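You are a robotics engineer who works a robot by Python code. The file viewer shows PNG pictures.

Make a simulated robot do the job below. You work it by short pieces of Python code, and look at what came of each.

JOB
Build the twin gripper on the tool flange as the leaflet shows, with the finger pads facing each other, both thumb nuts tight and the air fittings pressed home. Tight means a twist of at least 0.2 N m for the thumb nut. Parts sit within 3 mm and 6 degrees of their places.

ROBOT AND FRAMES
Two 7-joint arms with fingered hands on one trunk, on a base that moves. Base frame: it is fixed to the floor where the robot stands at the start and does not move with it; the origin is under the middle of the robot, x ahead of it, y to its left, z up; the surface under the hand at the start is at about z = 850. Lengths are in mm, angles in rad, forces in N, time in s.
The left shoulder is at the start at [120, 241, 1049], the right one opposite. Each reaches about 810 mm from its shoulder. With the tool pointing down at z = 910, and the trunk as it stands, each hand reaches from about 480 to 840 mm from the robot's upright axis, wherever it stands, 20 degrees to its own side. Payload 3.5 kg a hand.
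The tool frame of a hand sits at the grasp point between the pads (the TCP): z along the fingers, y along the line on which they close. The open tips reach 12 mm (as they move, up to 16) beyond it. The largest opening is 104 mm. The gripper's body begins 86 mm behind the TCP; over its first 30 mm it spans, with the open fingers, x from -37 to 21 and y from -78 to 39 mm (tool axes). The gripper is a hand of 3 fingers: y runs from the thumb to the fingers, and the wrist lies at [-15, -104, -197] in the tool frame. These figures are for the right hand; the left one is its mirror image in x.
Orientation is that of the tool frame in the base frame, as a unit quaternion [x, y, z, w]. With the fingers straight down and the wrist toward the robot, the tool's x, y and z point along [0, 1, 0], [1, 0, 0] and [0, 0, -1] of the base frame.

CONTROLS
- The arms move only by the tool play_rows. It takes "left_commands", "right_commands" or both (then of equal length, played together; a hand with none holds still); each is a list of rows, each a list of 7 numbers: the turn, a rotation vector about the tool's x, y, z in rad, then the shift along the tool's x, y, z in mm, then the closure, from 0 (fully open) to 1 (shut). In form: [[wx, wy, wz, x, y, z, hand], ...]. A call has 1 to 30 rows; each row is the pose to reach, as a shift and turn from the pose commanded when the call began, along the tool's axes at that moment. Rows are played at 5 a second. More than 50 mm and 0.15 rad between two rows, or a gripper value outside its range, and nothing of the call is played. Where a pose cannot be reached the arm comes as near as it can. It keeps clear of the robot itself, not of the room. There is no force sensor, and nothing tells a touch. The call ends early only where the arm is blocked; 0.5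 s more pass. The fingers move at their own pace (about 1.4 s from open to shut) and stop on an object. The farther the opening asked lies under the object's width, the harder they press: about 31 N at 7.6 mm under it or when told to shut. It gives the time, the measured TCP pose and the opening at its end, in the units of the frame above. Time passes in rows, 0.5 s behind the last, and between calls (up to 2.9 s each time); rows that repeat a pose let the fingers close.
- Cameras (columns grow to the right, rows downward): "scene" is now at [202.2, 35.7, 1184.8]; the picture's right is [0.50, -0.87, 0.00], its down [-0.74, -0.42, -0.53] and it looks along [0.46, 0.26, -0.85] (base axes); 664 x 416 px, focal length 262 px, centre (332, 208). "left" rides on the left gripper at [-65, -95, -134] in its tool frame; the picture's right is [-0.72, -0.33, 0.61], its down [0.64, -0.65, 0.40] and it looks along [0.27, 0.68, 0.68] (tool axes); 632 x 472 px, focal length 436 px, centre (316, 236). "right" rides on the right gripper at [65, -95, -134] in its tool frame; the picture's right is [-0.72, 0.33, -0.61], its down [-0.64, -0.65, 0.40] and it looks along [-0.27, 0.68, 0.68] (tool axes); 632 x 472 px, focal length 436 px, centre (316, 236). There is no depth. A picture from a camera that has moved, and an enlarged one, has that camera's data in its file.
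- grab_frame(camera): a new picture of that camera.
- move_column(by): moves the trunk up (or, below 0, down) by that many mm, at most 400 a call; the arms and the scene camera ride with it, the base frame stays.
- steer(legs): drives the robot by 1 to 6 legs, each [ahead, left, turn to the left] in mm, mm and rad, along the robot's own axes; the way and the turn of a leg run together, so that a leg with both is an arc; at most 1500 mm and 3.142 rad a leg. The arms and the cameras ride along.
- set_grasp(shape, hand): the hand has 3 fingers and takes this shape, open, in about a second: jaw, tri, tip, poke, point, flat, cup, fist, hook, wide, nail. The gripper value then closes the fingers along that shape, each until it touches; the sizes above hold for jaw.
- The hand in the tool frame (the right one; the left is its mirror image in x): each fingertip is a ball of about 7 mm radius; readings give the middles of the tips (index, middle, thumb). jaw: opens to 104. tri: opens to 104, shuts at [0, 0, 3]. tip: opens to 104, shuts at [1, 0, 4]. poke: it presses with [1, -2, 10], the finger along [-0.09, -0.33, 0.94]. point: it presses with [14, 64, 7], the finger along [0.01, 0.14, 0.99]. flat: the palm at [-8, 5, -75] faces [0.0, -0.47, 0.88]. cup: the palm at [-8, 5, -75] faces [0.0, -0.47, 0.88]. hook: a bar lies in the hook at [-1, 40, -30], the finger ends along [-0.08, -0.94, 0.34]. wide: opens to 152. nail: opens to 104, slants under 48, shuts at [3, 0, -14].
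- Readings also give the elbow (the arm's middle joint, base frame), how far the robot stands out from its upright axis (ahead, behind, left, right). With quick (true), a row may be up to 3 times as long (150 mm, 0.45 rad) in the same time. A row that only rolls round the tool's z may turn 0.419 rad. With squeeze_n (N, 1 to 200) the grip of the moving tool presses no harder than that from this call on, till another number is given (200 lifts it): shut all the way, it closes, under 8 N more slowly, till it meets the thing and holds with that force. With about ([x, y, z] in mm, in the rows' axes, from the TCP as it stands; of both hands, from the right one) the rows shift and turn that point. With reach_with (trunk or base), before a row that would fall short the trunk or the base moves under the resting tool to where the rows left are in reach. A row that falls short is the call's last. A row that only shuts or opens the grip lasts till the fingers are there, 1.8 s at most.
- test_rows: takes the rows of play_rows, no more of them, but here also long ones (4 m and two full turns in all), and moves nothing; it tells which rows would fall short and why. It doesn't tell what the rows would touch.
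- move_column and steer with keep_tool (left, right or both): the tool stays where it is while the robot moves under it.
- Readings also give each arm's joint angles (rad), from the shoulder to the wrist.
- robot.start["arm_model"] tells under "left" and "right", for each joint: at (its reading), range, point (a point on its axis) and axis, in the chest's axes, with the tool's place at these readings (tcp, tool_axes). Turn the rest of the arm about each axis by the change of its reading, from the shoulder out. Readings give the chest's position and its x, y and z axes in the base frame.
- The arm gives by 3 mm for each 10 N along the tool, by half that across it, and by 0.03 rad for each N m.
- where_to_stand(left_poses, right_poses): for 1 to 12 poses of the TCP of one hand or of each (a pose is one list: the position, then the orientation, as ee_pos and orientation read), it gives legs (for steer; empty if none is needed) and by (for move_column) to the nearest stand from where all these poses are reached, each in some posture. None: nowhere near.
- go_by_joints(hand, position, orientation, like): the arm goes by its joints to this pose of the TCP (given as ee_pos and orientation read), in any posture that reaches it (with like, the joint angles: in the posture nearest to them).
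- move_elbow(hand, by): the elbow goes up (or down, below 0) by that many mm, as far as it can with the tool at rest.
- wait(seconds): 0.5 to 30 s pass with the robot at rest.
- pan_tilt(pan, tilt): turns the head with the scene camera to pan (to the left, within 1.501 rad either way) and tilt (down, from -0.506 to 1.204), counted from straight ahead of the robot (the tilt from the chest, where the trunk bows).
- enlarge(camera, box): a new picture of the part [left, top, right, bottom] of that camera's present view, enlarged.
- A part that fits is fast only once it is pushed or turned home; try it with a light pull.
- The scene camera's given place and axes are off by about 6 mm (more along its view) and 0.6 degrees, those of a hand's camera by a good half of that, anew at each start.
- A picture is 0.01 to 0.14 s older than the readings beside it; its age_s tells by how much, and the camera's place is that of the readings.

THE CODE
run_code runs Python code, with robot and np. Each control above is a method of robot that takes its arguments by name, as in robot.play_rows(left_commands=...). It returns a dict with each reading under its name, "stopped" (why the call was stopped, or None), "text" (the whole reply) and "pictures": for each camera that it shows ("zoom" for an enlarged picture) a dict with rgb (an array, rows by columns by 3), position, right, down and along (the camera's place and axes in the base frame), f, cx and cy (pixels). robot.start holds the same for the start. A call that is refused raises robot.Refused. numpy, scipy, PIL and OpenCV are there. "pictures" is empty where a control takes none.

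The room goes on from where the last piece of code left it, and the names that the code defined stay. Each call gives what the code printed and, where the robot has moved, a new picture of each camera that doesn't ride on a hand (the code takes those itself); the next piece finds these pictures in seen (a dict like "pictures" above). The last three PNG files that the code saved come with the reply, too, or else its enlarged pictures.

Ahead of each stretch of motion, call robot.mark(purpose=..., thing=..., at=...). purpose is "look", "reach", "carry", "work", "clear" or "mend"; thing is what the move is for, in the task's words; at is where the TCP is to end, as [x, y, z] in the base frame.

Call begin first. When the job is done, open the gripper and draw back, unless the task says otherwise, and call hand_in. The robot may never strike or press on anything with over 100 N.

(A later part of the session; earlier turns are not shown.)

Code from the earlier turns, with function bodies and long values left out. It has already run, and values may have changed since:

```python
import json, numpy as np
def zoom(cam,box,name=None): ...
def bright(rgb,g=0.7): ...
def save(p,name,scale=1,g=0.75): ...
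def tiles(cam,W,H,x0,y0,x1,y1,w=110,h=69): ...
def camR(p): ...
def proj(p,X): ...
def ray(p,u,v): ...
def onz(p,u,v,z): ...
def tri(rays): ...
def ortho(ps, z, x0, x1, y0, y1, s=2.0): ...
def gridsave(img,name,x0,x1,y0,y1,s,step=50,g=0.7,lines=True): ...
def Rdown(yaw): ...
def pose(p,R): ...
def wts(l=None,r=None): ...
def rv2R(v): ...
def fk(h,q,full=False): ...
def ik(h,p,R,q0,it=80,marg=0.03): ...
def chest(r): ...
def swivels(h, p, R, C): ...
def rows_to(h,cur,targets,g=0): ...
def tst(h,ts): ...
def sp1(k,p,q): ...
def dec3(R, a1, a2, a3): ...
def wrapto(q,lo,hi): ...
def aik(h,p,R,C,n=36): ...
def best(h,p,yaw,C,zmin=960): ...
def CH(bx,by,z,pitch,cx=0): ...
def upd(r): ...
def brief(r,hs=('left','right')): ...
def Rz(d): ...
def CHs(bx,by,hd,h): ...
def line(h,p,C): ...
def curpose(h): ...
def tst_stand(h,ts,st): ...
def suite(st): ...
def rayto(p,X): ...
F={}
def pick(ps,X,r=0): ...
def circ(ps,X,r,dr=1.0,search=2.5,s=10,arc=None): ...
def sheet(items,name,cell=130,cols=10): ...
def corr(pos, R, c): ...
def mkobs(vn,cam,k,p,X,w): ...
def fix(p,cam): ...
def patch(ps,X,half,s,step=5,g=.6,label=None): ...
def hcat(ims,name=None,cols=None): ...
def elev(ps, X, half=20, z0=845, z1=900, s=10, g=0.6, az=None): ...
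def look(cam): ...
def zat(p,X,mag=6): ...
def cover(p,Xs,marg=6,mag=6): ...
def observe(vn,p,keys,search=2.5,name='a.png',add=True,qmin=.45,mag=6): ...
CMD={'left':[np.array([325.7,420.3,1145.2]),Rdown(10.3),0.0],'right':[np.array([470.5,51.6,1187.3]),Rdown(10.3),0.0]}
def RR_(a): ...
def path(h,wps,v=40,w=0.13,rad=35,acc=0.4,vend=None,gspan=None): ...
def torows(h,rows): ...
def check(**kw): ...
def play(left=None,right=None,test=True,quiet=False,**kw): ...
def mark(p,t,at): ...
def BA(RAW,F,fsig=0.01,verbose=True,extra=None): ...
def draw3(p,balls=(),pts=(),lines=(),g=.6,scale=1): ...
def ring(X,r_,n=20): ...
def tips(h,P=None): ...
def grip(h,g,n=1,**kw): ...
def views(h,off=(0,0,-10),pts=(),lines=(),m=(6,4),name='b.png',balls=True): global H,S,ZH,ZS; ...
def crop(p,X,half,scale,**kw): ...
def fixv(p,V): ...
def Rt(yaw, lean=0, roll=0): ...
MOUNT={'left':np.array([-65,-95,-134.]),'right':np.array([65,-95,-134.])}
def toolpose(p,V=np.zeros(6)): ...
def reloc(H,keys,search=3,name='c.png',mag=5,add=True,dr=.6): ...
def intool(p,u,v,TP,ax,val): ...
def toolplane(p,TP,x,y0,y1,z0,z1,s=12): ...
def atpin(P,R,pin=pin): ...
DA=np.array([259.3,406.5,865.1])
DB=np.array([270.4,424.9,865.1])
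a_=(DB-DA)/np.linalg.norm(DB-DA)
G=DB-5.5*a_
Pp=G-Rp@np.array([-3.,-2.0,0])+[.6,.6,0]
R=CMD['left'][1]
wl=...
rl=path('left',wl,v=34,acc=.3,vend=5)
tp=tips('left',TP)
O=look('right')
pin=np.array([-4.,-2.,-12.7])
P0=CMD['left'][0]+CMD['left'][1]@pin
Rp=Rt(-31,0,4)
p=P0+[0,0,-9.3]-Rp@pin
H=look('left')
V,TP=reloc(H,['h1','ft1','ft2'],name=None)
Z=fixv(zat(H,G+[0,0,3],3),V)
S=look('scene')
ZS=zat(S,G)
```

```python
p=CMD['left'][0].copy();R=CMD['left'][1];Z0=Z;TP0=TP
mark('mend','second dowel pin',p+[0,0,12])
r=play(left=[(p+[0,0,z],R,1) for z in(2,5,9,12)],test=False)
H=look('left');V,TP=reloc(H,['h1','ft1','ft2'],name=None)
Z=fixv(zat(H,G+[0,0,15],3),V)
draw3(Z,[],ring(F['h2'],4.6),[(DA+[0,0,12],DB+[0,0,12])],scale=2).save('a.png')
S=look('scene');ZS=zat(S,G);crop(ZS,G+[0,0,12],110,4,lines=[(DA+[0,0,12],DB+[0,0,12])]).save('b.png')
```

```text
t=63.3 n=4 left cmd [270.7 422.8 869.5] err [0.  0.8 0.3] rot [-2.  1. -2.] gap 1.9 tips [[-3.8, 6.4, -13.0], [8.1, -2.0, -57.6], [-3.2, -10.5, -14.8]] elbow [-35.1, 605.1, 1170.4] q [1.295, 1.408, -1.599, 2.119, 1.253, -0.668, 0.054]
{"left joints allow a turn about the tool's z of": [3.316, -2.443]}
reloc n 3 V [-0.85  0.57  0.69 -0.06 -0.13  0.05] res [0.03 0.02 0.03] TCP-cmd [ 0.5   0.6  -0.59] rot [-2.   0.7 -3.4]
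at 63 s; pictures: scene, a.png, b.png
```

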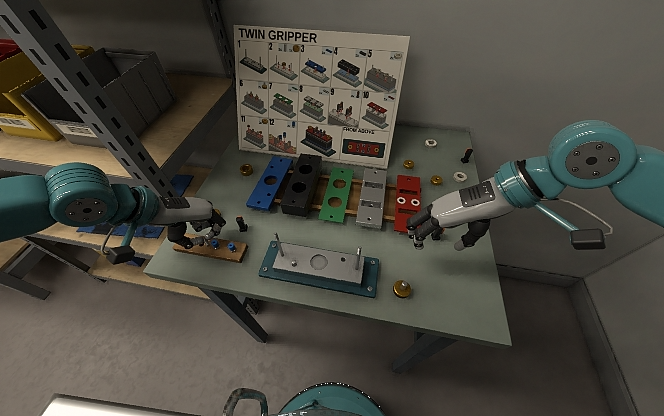

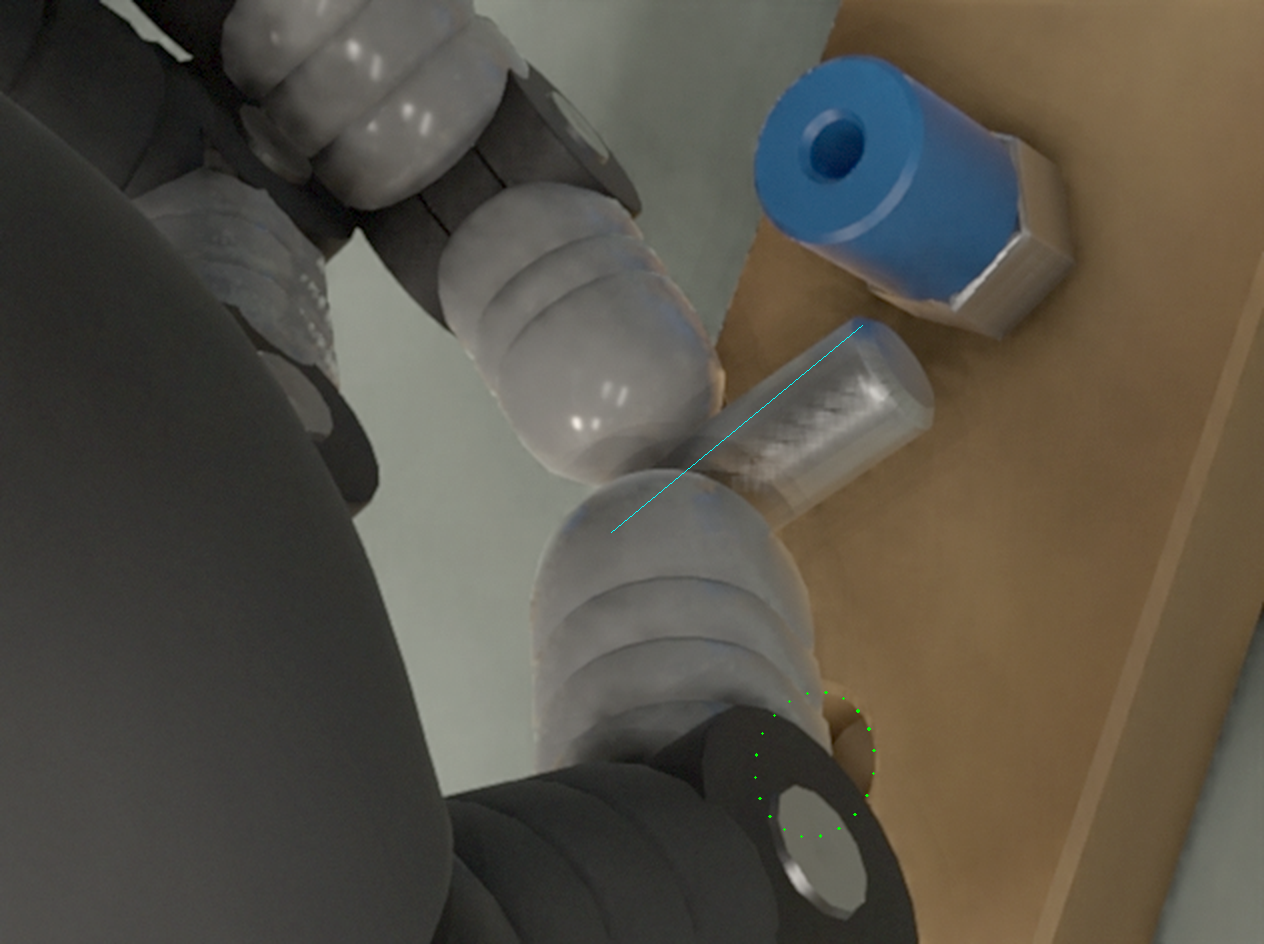

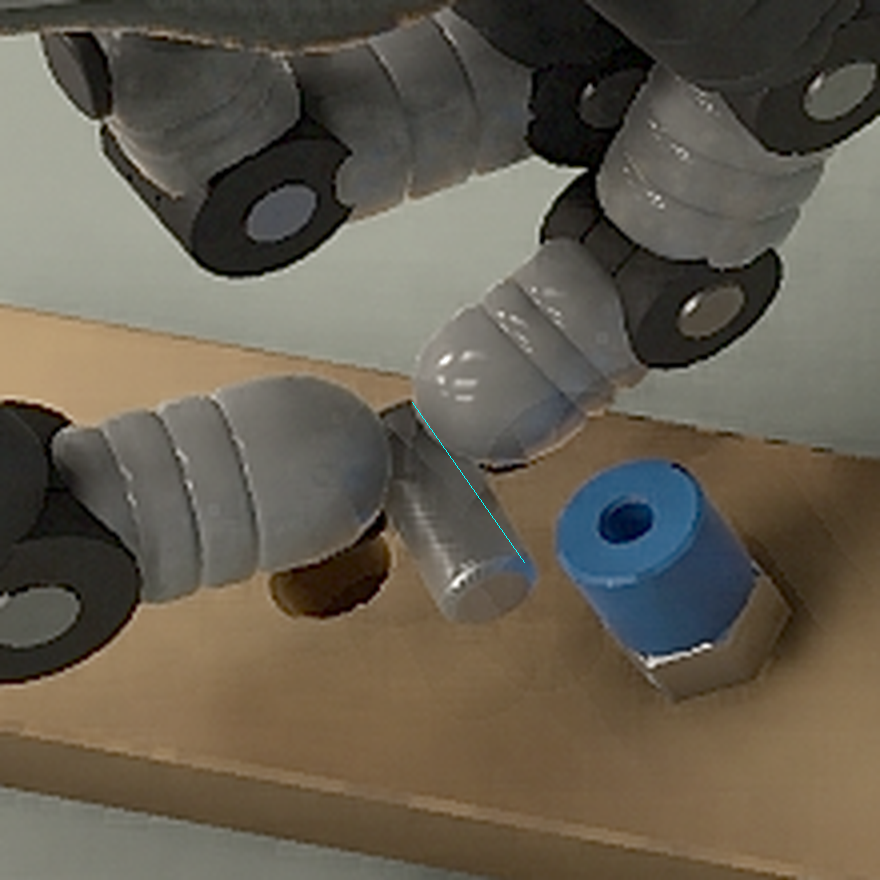

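```python
def uncrop(p,X,half,scale,u,v):
    a,b=proj(p,X);return int(a-half)+u/scale,int(b-half)+v/scale
def plane(p,a,b):
    o,d1=ray(p,*a);_,d2=ray(p,*b);n=np.cross(d1,d2);return o,n/np.linalg.norm(n)
uc=lambda u,v:uncrop(ZS,G+[0,0,12],110,4,u,v)
E,e=tri([ray(ZS,*uc(488,590)),ray(Z,898/2,368/2)]);print(E,e)
o1,n1=plane(ZS,uc(429,490),uc(488,582.5));o2,n2=plane(Z,(375,234.5),(442.5,189.2));ax=np.cross(n1,n2);ax/=np.linalg.norm(ax);ax*=np.sign(ax@(E-G));print(ax,np.degrees(np.arcsin(ax[2])))
Et=TP[1].T@(E-TP[0]);axt=TP[1].T@ax;print('tool',Et,axt)
def align(R,vt,target):
    v=R@vt;c=np.cross(v,target);return rv2R(c/max(np.linalg.norm(c),1e-9)*np.arctan2(np.linalg.norm(c),v@target))@R
Rf=align(Rt(-70,-84),axt,np.array([0,0,-1.]));print(Rf.round(3))
h1=np.array([256.6,469.0,861.3])
def atE(P,R): return np.array(P,float)-R@Et
Ra=Rt(-52,-8);Rb=Rt(-70,-45)
wl=[(atE((256,430,880),Ra),Ra),(atE((256.6,462,875),Rb),Rb),(atE(h1+[0,0,10],Rf),Rf)]
def pathE(h,wps,E_,**kw):
    # path of a point E_ (tool frame) that rides with the tool
    c=CMD[h];CMD[h]=[c[0]+c[1]@E_,c[1],c[2]]
    try: rows=path(h,wps,**kw)
    finally: CMD[h]=c
    return [(p-R@E_,R,g) for p,R,g in rows]
rl=pathE('left',[((256,430,880),Ra),((256.6,462,875),Rb),(h1+[0,0,9],Rf)],Et,v=12,w=.085,acc=.25)
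print(len(rl),check(left=rl))
for p,R,g in rl[::3]+rl[-1:]: print(p.round(0),'cam',(p+R@MOUNT['left']).round(0),'wrist',(p+R@[15,-104,-197]).round(0),'thumbbase',(p+R@[-24,-55,-100]).round(0),'pip',(p+R@[-14,40,-42]).round(0))
```

```text
[256.03398371 408.07782931 876.74735909] [0.17165908872962896, 0.17165908872948202]
[-0.54088348 -0.83289925 -0.11714903] -6.727593107072606
tool [-20.94200243  -5.52967641  -7.43490698] [-0.99238111 -0.02295823  0.12104813]
[[ 0.106  0.342  0.934]
 [ 0.063 -0.939  0.337]
 [ 0.992  0.023 -0.121]]
25 ['every row is in reach']
[271. 424. 870.] cam [ 163.  414. 1009.] wrist [ 201.  484. 1073.] thumbbase [217. 429. 973.] pip [300. 389. 909.]
[274. 431. 873.] cam [ 156.  437. 1004.] wrist [ 201.  498. 1073.] thumbbase [215. 443. 972.] pip [293. 391. 912.]
[277. 439. 876.] cam [148. 463. 994.] wrist [ 196.  510. 1071.] thumbbase [210. 458. 969.] pip [283. 394. 915.]
[278. 450. 880.] cam [131. 476. 973.] wrist [ 166.  510. 1063.] thumbbase [195. 467. 960.] pip [272. 401. 913.]
[278. 458. 883.] cam [118. 492. 949.] wrist [ 137.  513. 1047.] thumbbase [183. 477. 947.] pip [261. 407. 909.]
[276. 463. 886.] cam [108. 503. 921.] wrist [ 107.  512. 1022.] thumbbase [171. 483. 931.] pip [251. 411. 902.]
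[273. 466. 888.] cam [101. 504. 886.] wrist [ 76. 506. 985.] thumbbase [160. 483. 909.] pip [246. 413. 894.]
[269. 467. 890.] cam [101. 506. 853.] wrist [ 56. 501. 945.] thumbbase [154. 484. 887.] pip [242. 414. 886.]
[268. 468. 890.] cam [103. 508. 840.] wrist [ 50. 500. 927.] thumbbase [153. 484. 877.] pip [241. 415. 882.]
[268. 468. 890.] cam [103. 508. 840.] wrist [ 50. 500. 927.] thumbbase [153. 484. 877.] pip [241. 415. 882.]
at 63 s; pictures: scene
```

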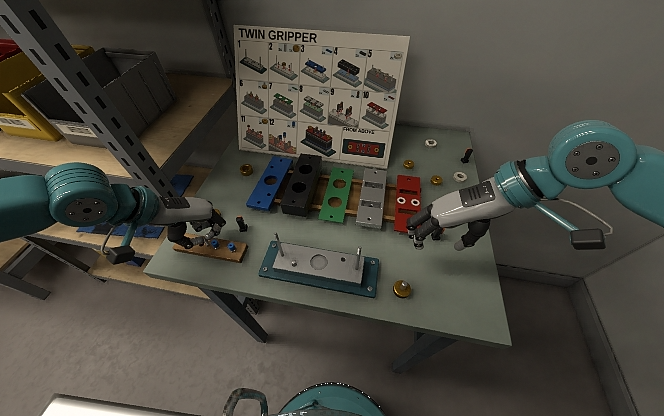

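```python
mark('mend','second dowel pin',rl[-1][0])
r=play(left=rl)
S=look('scene');H=look('left');O=look('right');X=h1+[0,0,15]
ZS=zat(S,X);ZO=zat(O,X)
hcat([crop(ZS,X,110,3,pts=ring(h1,5.3)),crop(ZO,X,165,2,pts=ring(h1,5.3))],'a.png');save(H,'b.png',1.5)
```

```text
t=70.6 n=25 left cmd [267.7 467.6 890.3] err [-0.4 -0.2  0.6] rot [-3. -0. -2.] gap 1.4 tips [[-3.8, 6.4, -13.0], [8.1, -2.0, -57.6], [-3.0, -10.6, -15.5]] elbow [-149.9, 573.0, 1109.8] q [-0.642, 1.243, -0.147, 2.037, 1.052, 0.576, -1.684]
{"left joints allow a turn about the tool's z of": [0.349, -4.189]}
at 71 s; pictures: scene, a.png, b.png
```

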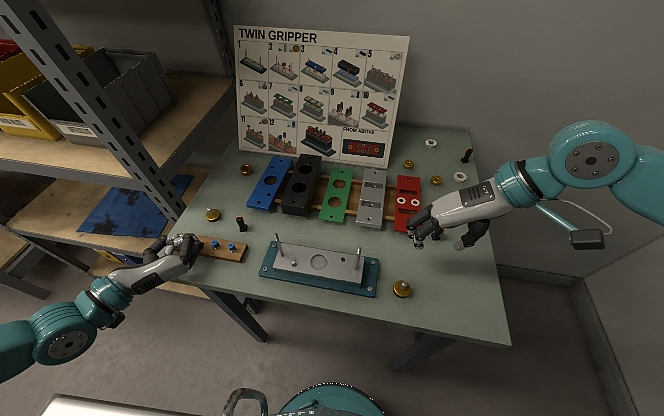

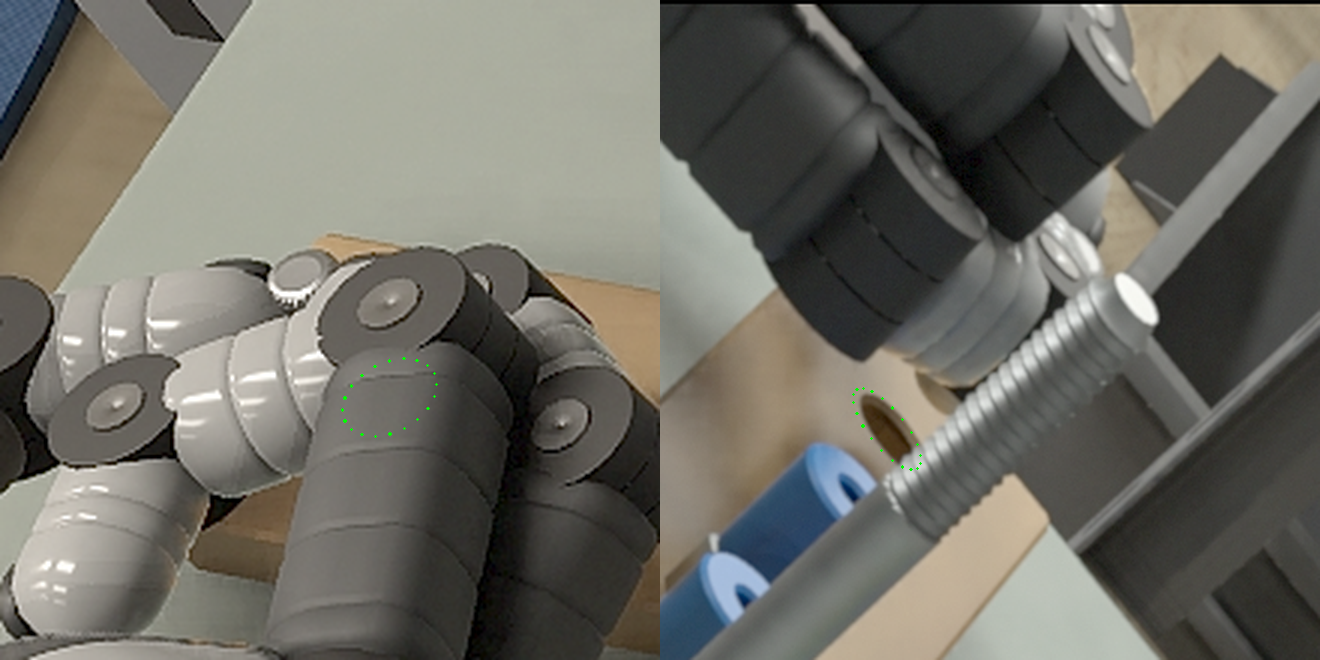

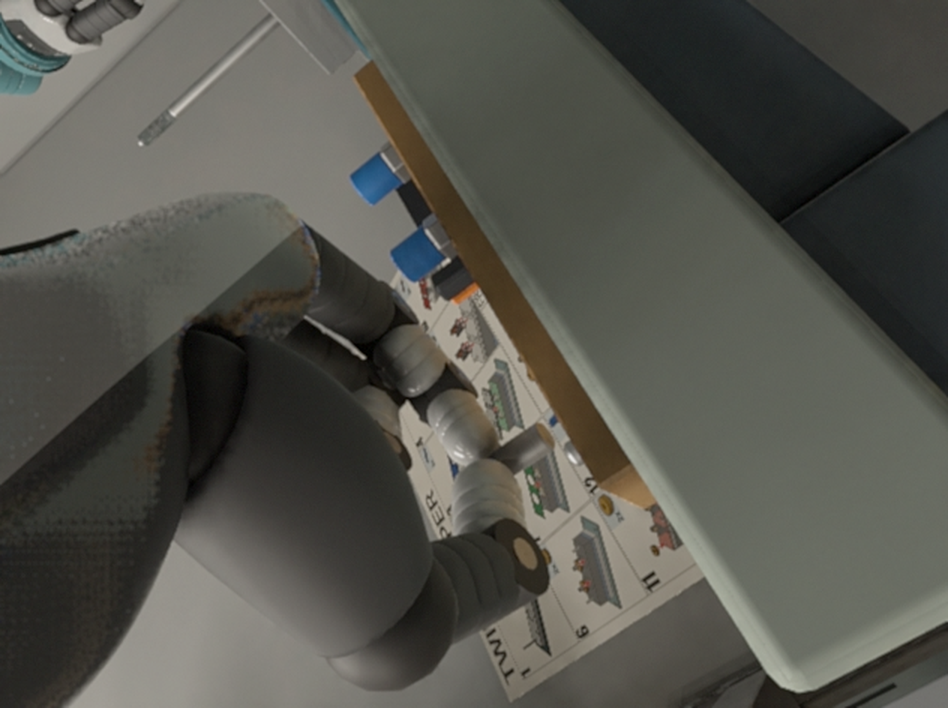

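```python
TPr=toolpose(H);Ew=TPr[0]+TPr[1]@Et;axw=TPr[1]@axt;print('raw-based',Ew,axw,'cmd-based',CMD['left'][0]+CMD['left'][1]@Et)
ZH=zat(H,Ew+[0,0,6],5)
crop(ZH,Ew+[0,0,6],200,2,pts=ring(Ew,3)+ring(Ew+[0,0,1],4),lines=[(Ew,Ew-21*axw)]).save('a.png')
VO,TPO=reloc(O,['st_r','sc3','sc4','f_dr','pi2','ft1','ft2','h1'],search=5)
ZO=fixv(ZO,VO)
hcat([elev(ZS,h1,15,855,905,14),elev(ZO,h1,15,855,905,14)],'b.png')
```

```text
raw-based [256.52346412 468.54990051 869.00459132] [-5.28751222e-04 -7.68107225e-04 -9.99999565e-01] cmd-based [256.6 469.  870.3]
reloc n 5 V [-0.16 -0.43 -0.1   0.6  -0.39 -0.7 ] res [0.08 0.11 0.03 0.3  0.38] TCP-cmd [-1.58  0.59 -0.65] rot [1.  2.2 2.5]
at 71 s; pictures: a.png, c.png, b.png
```

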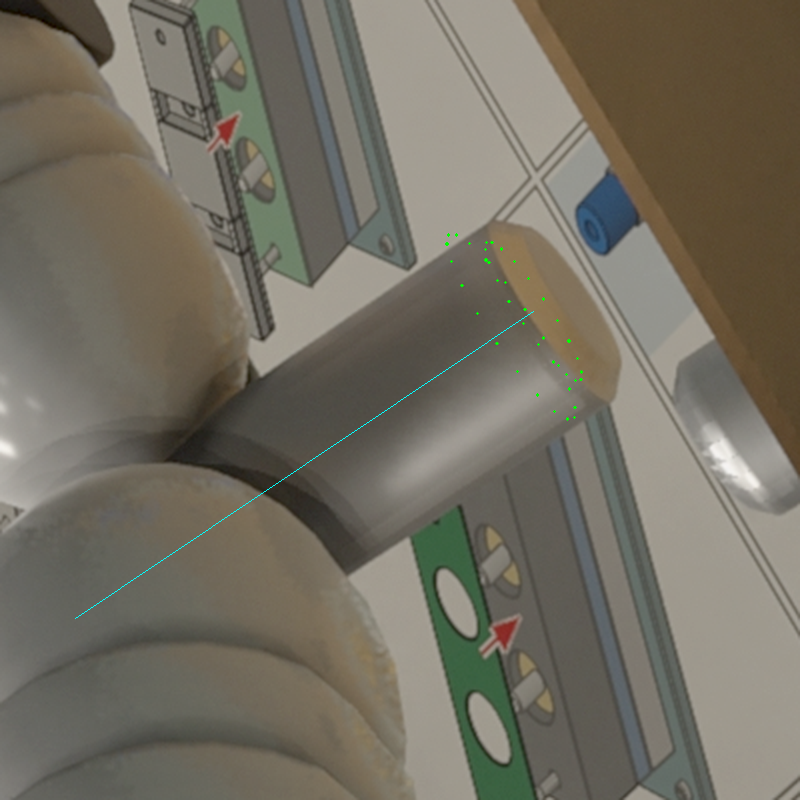

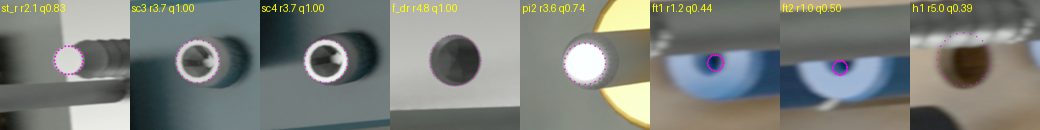

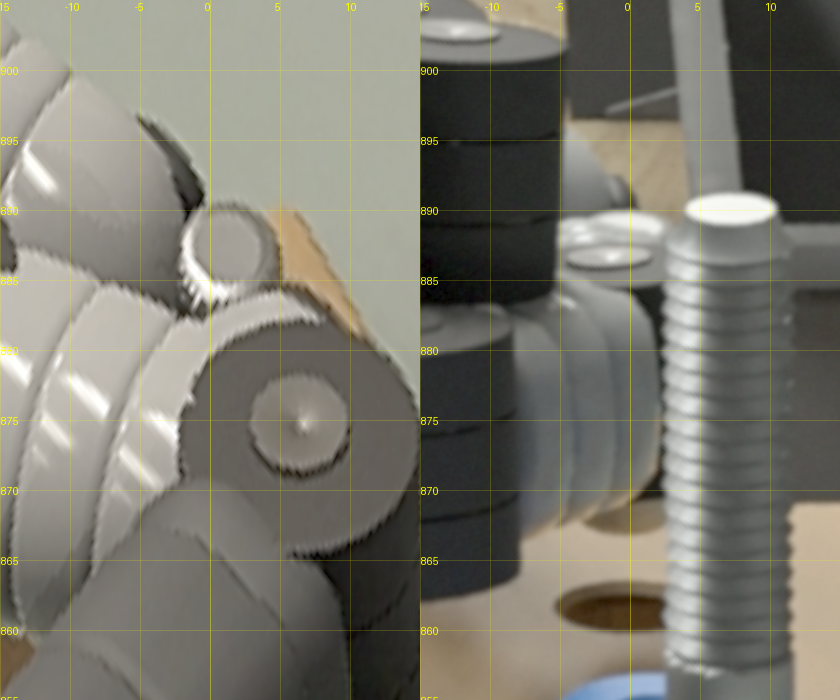

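```python
p=CMD['left'][0]+[-.4,.8,0]
mark('mend','second dowel pin',p+[0,0,-12.5])
r=play(left=path('left',[(p+[0,0,-3],None),(p+[0,0,-12.5],None)],v=3.5,rad=2))
S=look('scene');H=look('left');O=look('right');X=h1+[0,0,10]
ZS=zat(S,X);ZO=fixv(zat(O,X),VO)
hcat([elev(ZS,h1,15,850,895,14),elev(ZO,h1,15,850,895,14),crop(zat(H,X,4),X,200,1.5)],'b.png')
```

```text
t=72.0 n=6 left cmd [267.3 468.4 877.8] err [-1.8  1.   0.1] rot [-3. -0. -2.] gap 1.4 tips [[-3.8, 6.4, -13.0], [8.1, -2.0, -57.6], [-3.0, -10.6, -15.5]] elbow [-150.0, 567.0, 1102.9] q [-0.581, 1.216, -0.211, 1.995, 1.005, 0.581, -1.653]
{"left joints allow a turn about the tool's z of": [3.316, -4.189]}
at 72 s; pictures: scene, b.png
```

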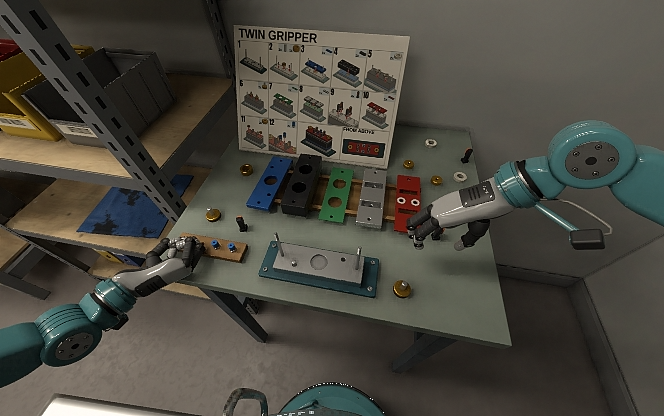

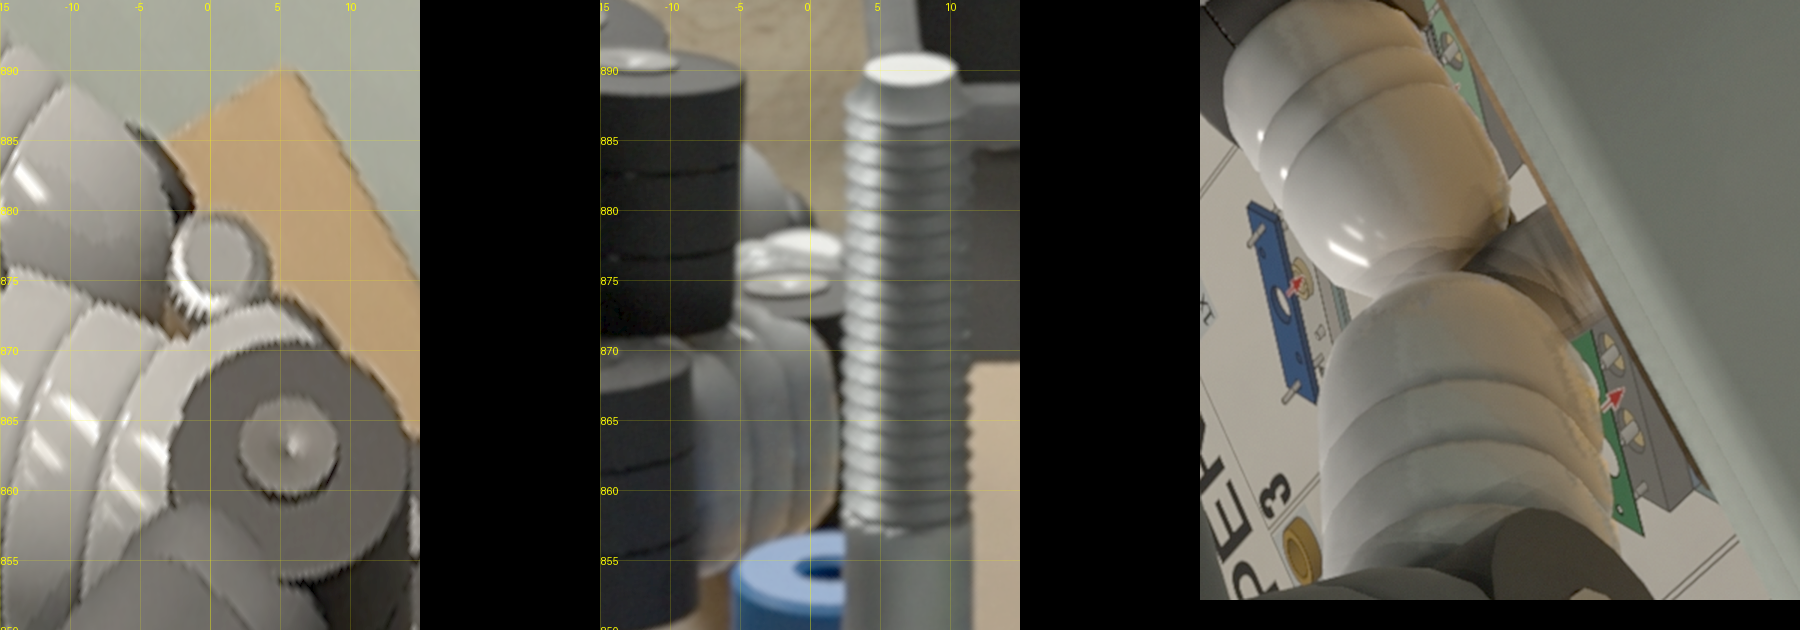

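```python
mark('clear','second dowel pin',[256,469,915])
grip('left',.87,n=2,quiet=True)
p=CMD['left'][0].copy();R=CMD['left'][1]
Rj=Rdown(-30);off=np.array([2.5,2.0,0]);Pj=h1-Rj@off+[0,0,0];Pj[2]=905
rl=path('left',[(p+[0,0,25],R),((272,470,910),Rt(-68,-45)),((262,468,908),Rt(-50,-8)),(Pj,Rj)],v=30,w=.14,acc=.4)
r=play(left=rl)
r=upd(robot.set_grasp(shape='jaw',hand='left'));CMD['left'][2]=0
S=look('scene');ZS=zat(S,h1);hcat([elev(ZS,h1,15,850,895,14)],'a.png')
```

```text
{"left joints allow a turn about the tool's z of": [3.316, -4.189]}
t=77.1 n=16 left cmd [253.6 467.8 905. ] err [0.4 0.8 1.5] rot [-3.  1.  2.] gap 13.0 tips [[-2.7, 14.3, -13.0], [9.3, -4.6, -46.5], [-2.3, -13.5, -14.5]] elbow [-92.0, 602.4, 1169.5] q [-0.517, 1.477, 0.344, 2.122, 1.503, -0.719, -0.257]
{"left joints allow a turn about the tool's z of": [3.142, -0.698]}
at 78 s; pictures: scene, a.png
```

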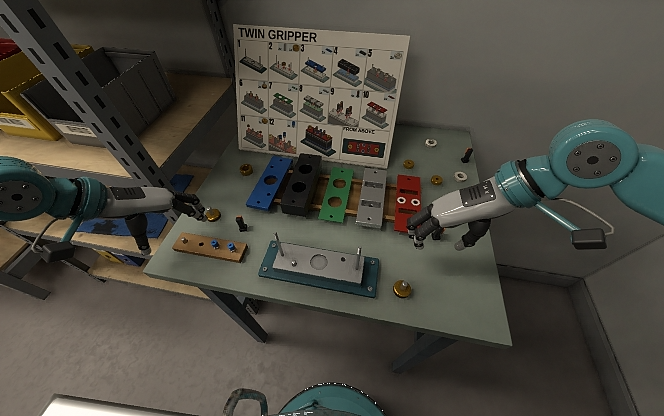

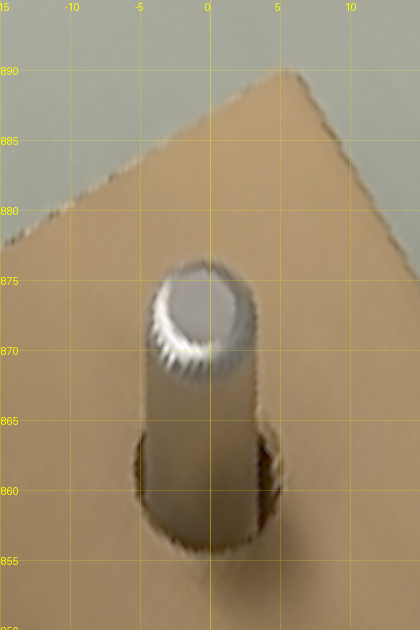

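```python
F['dw1']=np.array([256.0,469.1,873.2])
Pj=F['dw1']-Rj@np.array([2.5,2.0,0]);Pj[2]=880
mark('mend','second dowel pin',Pj)
r=play(left=path('left',[(Pj+[0,0,14],Rj,.8),(Pj,Rj,.8)],v=12,rad=5))
H=look('left');V,TP=reloc(H,['h2','ft1','ft2'],name=None);G=F['dw1']
Z=fixv(zat(H,G,3),V);tp=tips('left',TP)
draw3(Z,[(t,7) for t in tp],ring(G,3),scale=2).save('a.png')
S=look('scene');ZS=zat(S,G);crop(ZS,G,110,4,balls=[(t,7) for t in tp]).save('b.png')
```

```text
t=80.5 n=9 left cmd [253.  467.9 880. ] err [-1.  -0.   1.4] rot [-3. -2. -2.] gap 21.9 tips [[-6.8, 16.2, 4.6], [11.0, 17.3, 3.7], [-0.5, -19.8, 3.2]] elbow [-77.9, 603.9, 1187.2] q [-0.548, 1.567, 0.232, 2.089, 1.504, -0.553, -0.257]
{"left joints allow a turn about the tool's z of": [0.0, -2.443]}
reloc n 3 V [-1.42  1.95  1.08 -0.26 -0.24  0.15] res [0.07 0.04 0.06] TCP-cmd [ 0.07  0.64 -0.62] rot [-3.8 -0.6 -2.2]
at 81 s; pictures: scene, a.png, b.png
```

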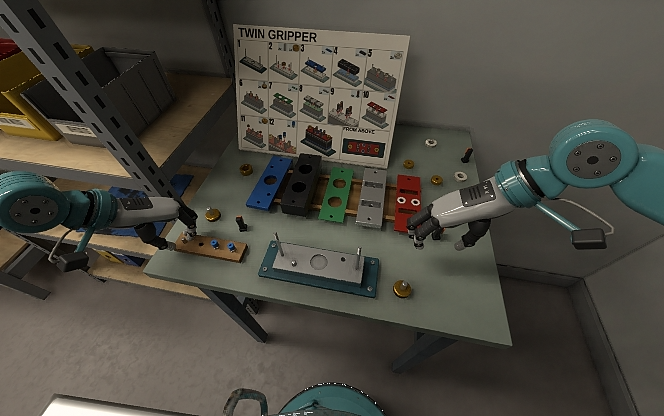

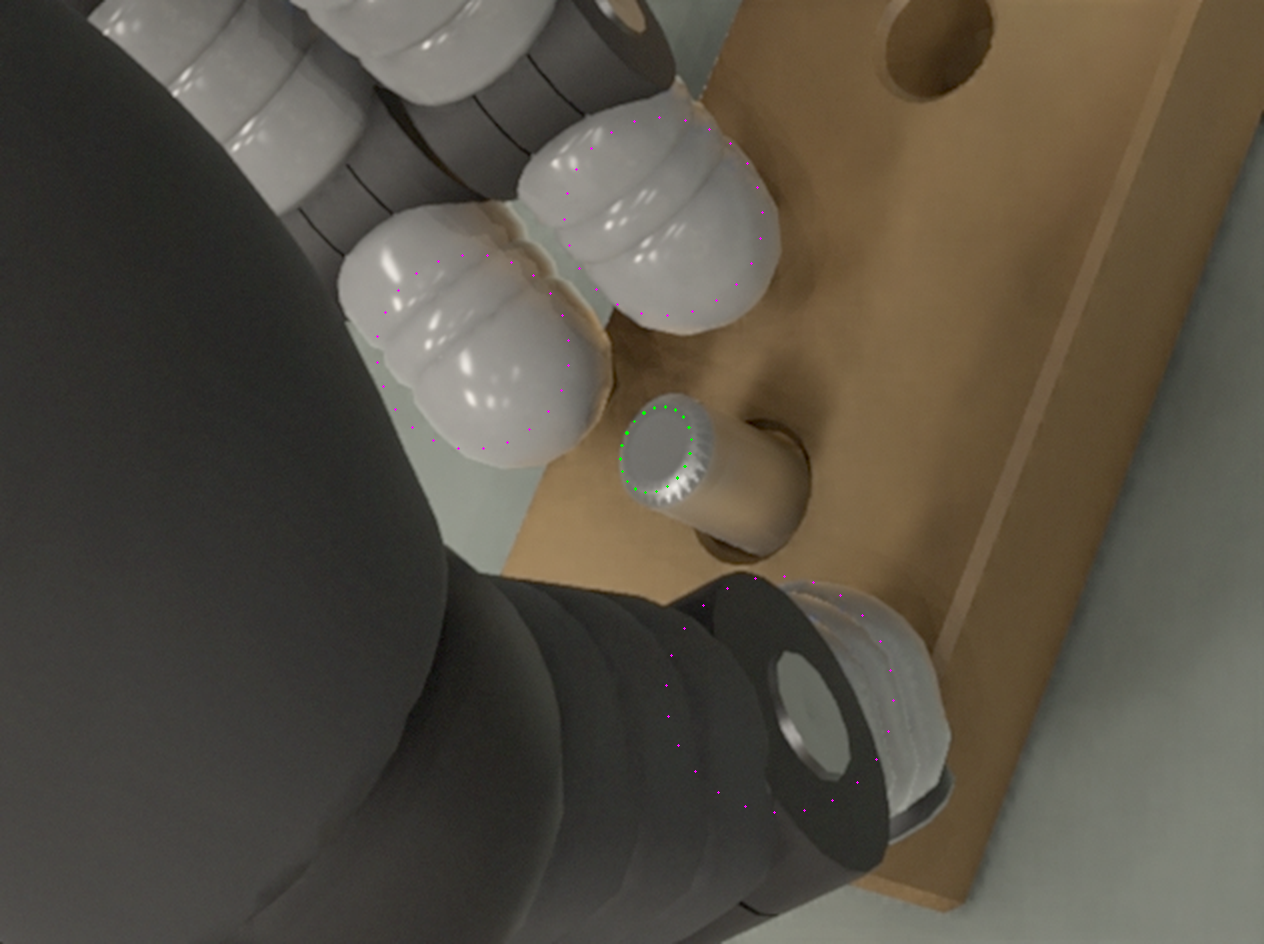

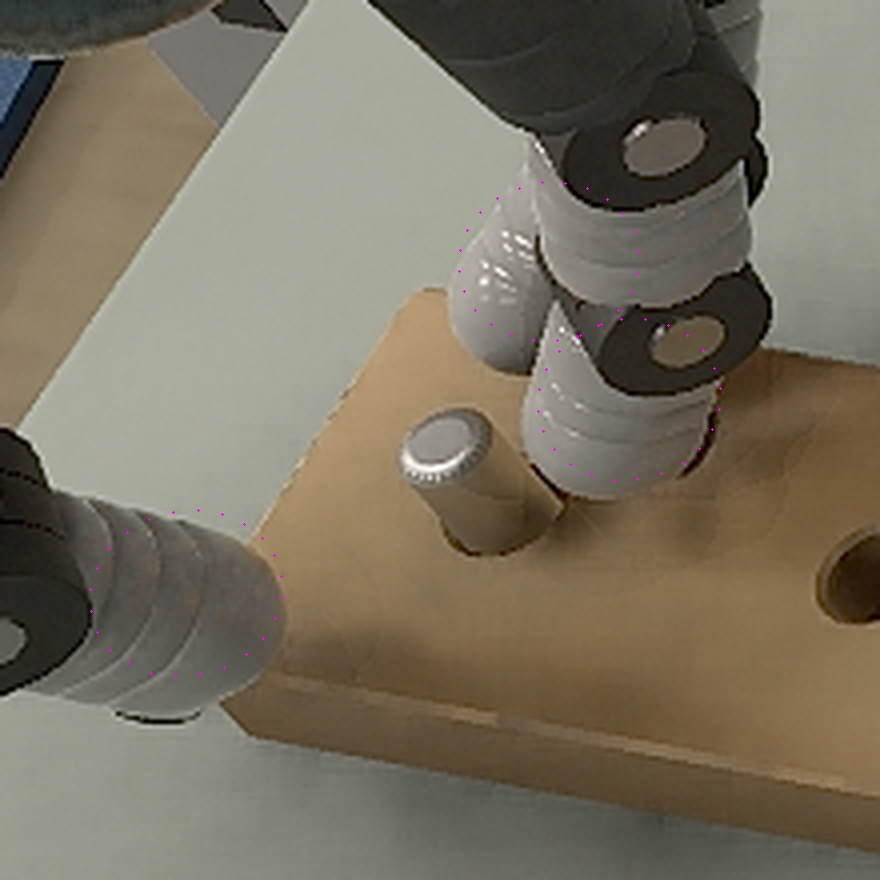

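```python
uc=lambda u,v:uncrop(ZS,G,110,4,u,v)
for n,a,b in(('idx',(608,418),(683,238)),('mid',(522,298),(513,368)),('thumb',(198,612),(820,712))):
    X,e=tri([ray(ZS,*uc(*a)),ray(Z,b[0]/2,b[1]/2)]);print(n,X.round(1),np.round(e,2),'tool',(TP[1].T@(X-TP[0])).round(1),'rel G',(Rj.T@(X-G)).round(1))
```

```text
idx [261.6 455.4 874.5] [0.13 0.13] tool [-7.2 13.9  4.9] rel G [-9.1 11.7 -1.3]
mid [269.4 469.1 875.8] [0.22 0.22] tool [ 8.6 13.8  3.6] rel G [ 6.7 11.6 -2.6]
thumb [235.1 478.3 873. ] [0.45 0.45] tool [ -0.6 -20.4   6.3] rel G [ -2.5 -22.7   0.2]
at 81 s; pictures: none, as the robot has not moved
```

```python
Rj2=Rt(-30,3,7);ctr=np.array([.7,-.8,4.9]) # dowel axis at pad height, true tool frame
err=TP[0]-CMD['left'][0]
p=np.array([G[0],G[1],870.0])-Rj2@ctr-err;print(p)
for q in([-7.2,6.5,4.9],[8.6,6.5,3.6],[-.6,-13,6.3]): print((p+err+Rj2@q).round(1))
r=play(left=path('left',[(p,Rj2,.84)],v=5,w=.06))
r=grip('left',1.0,n=3,squeeze_n=8)
H=look('left');V,TP=reloc(H,['h2','ft1','ft2'],name=None)
Z=fixv(zat(H,G,3),V);draw3(Z,[],ring(G,3),scale=2).save('a.png')
S=look('scene');ZS=zat(S,G);crop(ZS,G,110,4,pts=ring(G,3)).save('b.png')
```

```text
[256.90798106 467.37386713 875.4154561 ]
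[258.3 458.6 869.5]
[266.4 472.2 870. ]
[244.7 474.1 870.2]
t=82.0 n=5 left cmd [256.9 467.4 875.4] err [1.4 0.8 1.1] rot [-3. -2.  1.] gap 17.0 tips [[-5.8, 15.0, 4.2], [10.5, 14.7, 3.7], [0.1, -17.1, 3.6]] elbow [-23.7, 599.3, 1236.8] q [-0.688, 1.833, 0.272, 2.019, 1.688, -0.476, -0.223]
{"left joints allow a turn about the tool's z of": [0.0, 0.0]}
t=83.5 n=3 left cmd [256.9 467.4 875.4] err [-1.   0.1  1.6] rot [-2.  1.  2.] gap 1.7 tips [[-7.1, 2.9, 1.9], [11.6, 7.6, 2.5], [-0.6, -4.6, 1.4]] elbow [-23.7, 599.3, 1236.8] q [-0.689, 1.834, 0.271, 2.019, 1.684, -0.475, -0.222]
{"left joints allow a turn about the tool's z of": [0.0, 0.0]}
reloc n 3 V [ 0.71  2.23 -0.08 -0.2   0.13  0.19] res [0.05 0.06 0.09] TCP-cmd [ 0.53  0.52 -0.55] rot [1.  0.6 3.2]
at 84 s; pictures: scene, a.png, b.png
```

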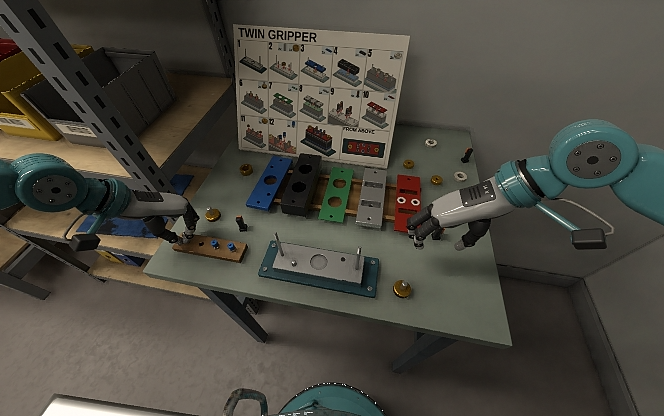

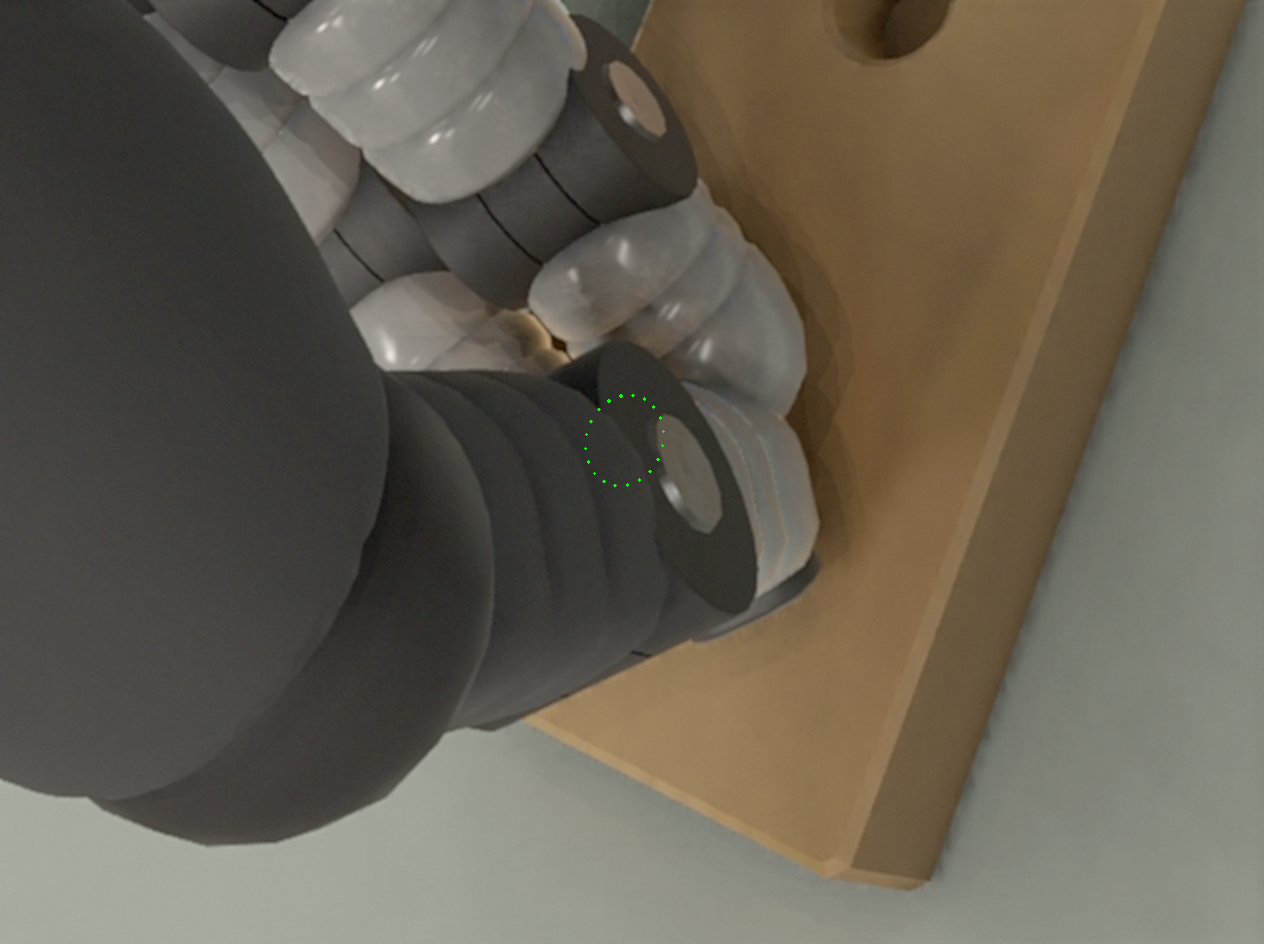

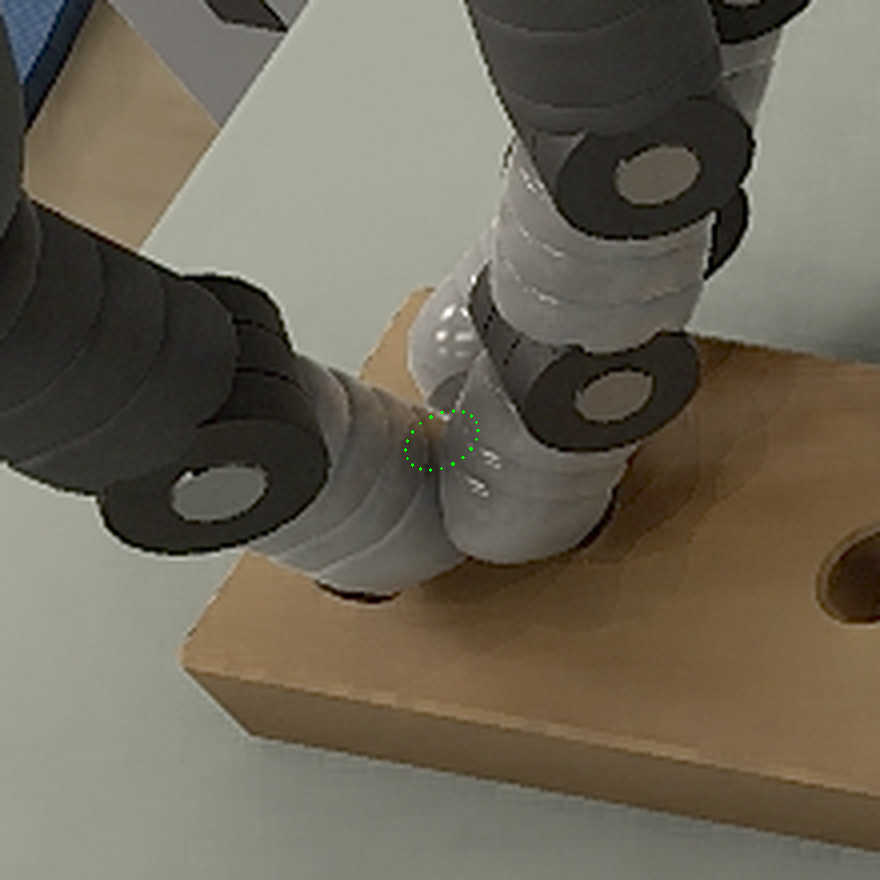

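```python
print(onz(ZS,*uncrop(ZS,G,110,4,457,400),873.2)-G)
p=CMD['left'][0].copy();R=CMD['left'][1]
r=play(left=[(p+[0,0,z],R,1) for z in(2,4.5,7)],test=False)
H=look('left');V,TP=reloc(H,['h2','ft1','ft2'],name=None)
Z=fixv(zat(H,G,3),V);draw3(Z,[],ring(h1,5.3),scale=1.5).save('a.png')
S=look('scene');ZS=zat(S,G);O=look('right');ZO=fixv(zat(O,G),VO)
hcat([crop(ZS,G,110,3,pts=ring(G+[0,0,7],3)),elev(ZO,h1,18,850,895,14)],'b.png')
```

```text
[3.89659962 1.30452592 0.        ]
t=84.6 n=3 left cmd [256.9 467.4 882.4] err [-0.6  0.8  0.4] rot [-2.  1.  2.] gap 0.1 tips [[-5.1, 2.7, 3.1], [11.9, 8.8, 4.0], [-0.6, -4.6, 1.4]] elbow [-26.3, 602.0, 1240.4] q [-0.653, 1.817, 0.265, 2.028, 1.686, -0.508, -0.223]
{"left joints allow a turn about the tool's z of": [2.269, 0.0]}
reloc n 3 V [ 1.07  0.34  0.32 -0.07  0.16  0.03] res [0.05 0.04 0.02] TCP-cmd [ 0.39  1.06 -0.84] rot [-0.1  2.2  0.8]
at 85 s; pictures: scene, a.png, b.png
```

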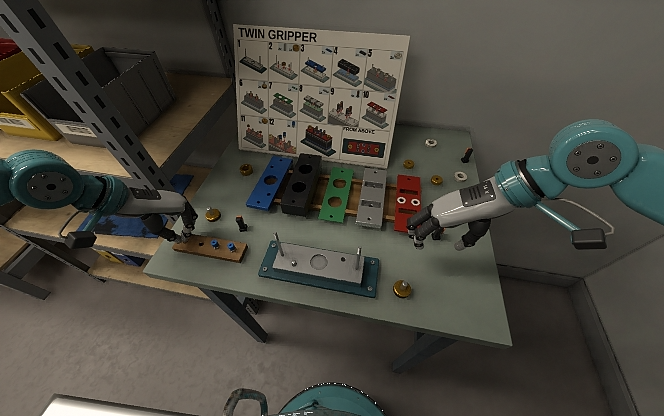

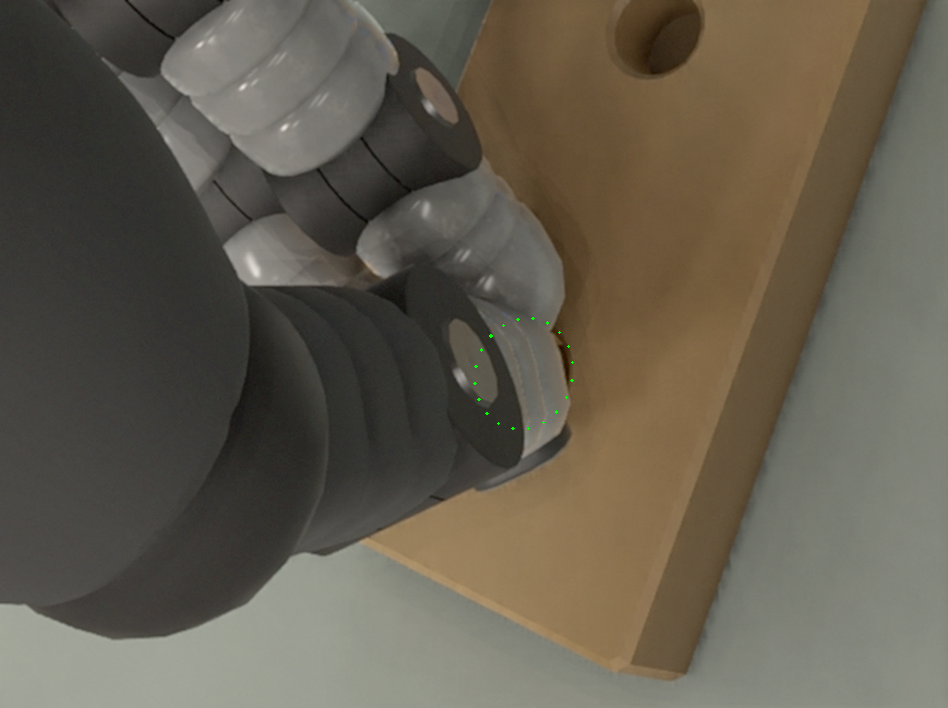

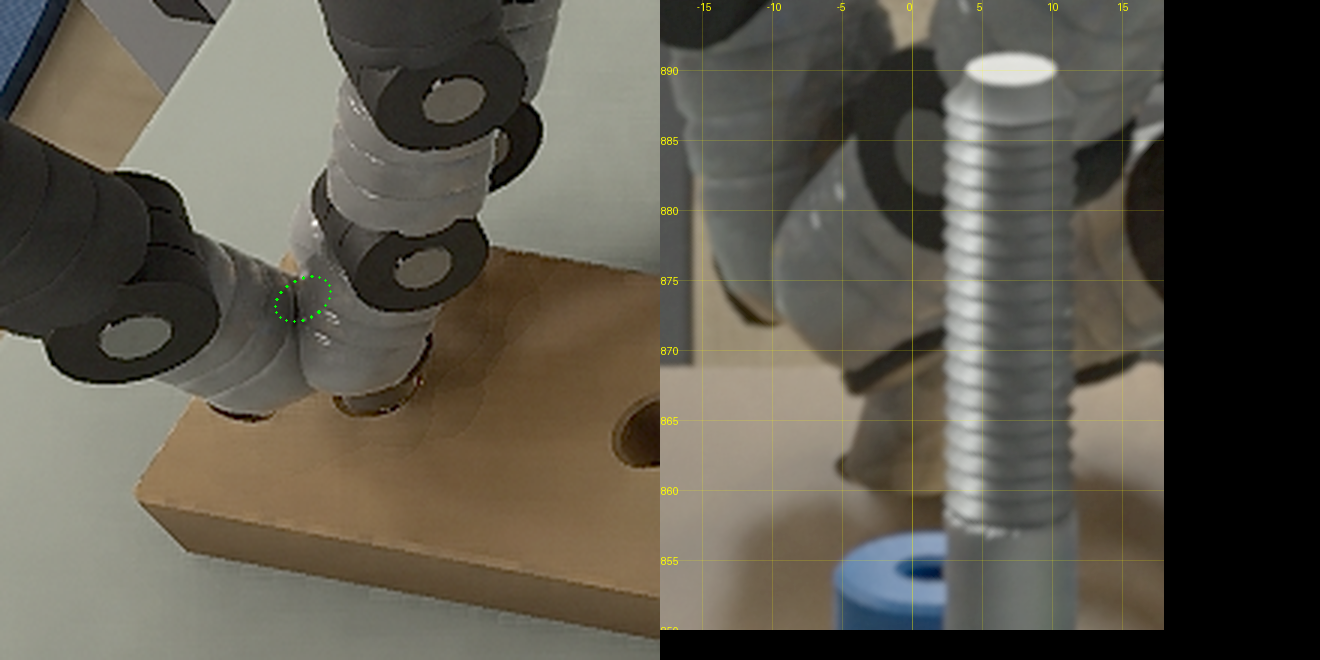

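```python
p=CMD['left'][0].copy();R=CMD['left'][1]
mark('mend','second dowel pin',p+[-4.2,-1.8,-6.5])
r=play(left=[(p+d,R,1) for d in np.array([[-1.5,-.6,-.5],[-3,-1.3,-1.5],[-4.2,-1.8,-4],[-4.2,-1.8,-6.5]])],test=False,squeeze_n=4)
r=grip('left',.8,n=2)
S=look('scene');ZS=zat(S,G);O=look('right');ZO=fixv(zat(O,G),VO)
hcat([crop(ZS,G,110,3,pts=ring(G,3)),elev(ZO,h1,18,850,895,14)],'b.png')
```

```text
t=85.7 n=4 left cmd [252.7 465.6 875.9] err [0.2 1.4 2.2] rot [ 0. -3.  3.] gap 0.0 tips [[-5.7, 3.1, 3.0], [11.9, 8.8, 4.0], [-0.6, -4.6, 1.4]] elbow [-28.1, 601.2, 1236.8] q [-0.658, 1.812, 0.251, 2.04, 1.649, -0.489, -0.199]
{"left joints allow a turn about the tool's z of": [0.0, 0.0]}
t=87.4 n=2 left cmd [252.7 465.6 875.9] err [-0.7  0.   2.2] rot [-1. -1.  4.] gap 22.1 tips [[-6.3, 18.1, 3.6], [10.3, 20.9, 3.4], [-0.3, -18.0, 4.3]] elbow [-28.1, 601.2, 1236.8] q [-0.656, 1.812, 0.25, 2.042, 1.649, -0.49, -0.197]
{"left joints allow a turn about the tool's z of": [0.0, 0.0]}
at 87 s; pictures: scene, b.png
```

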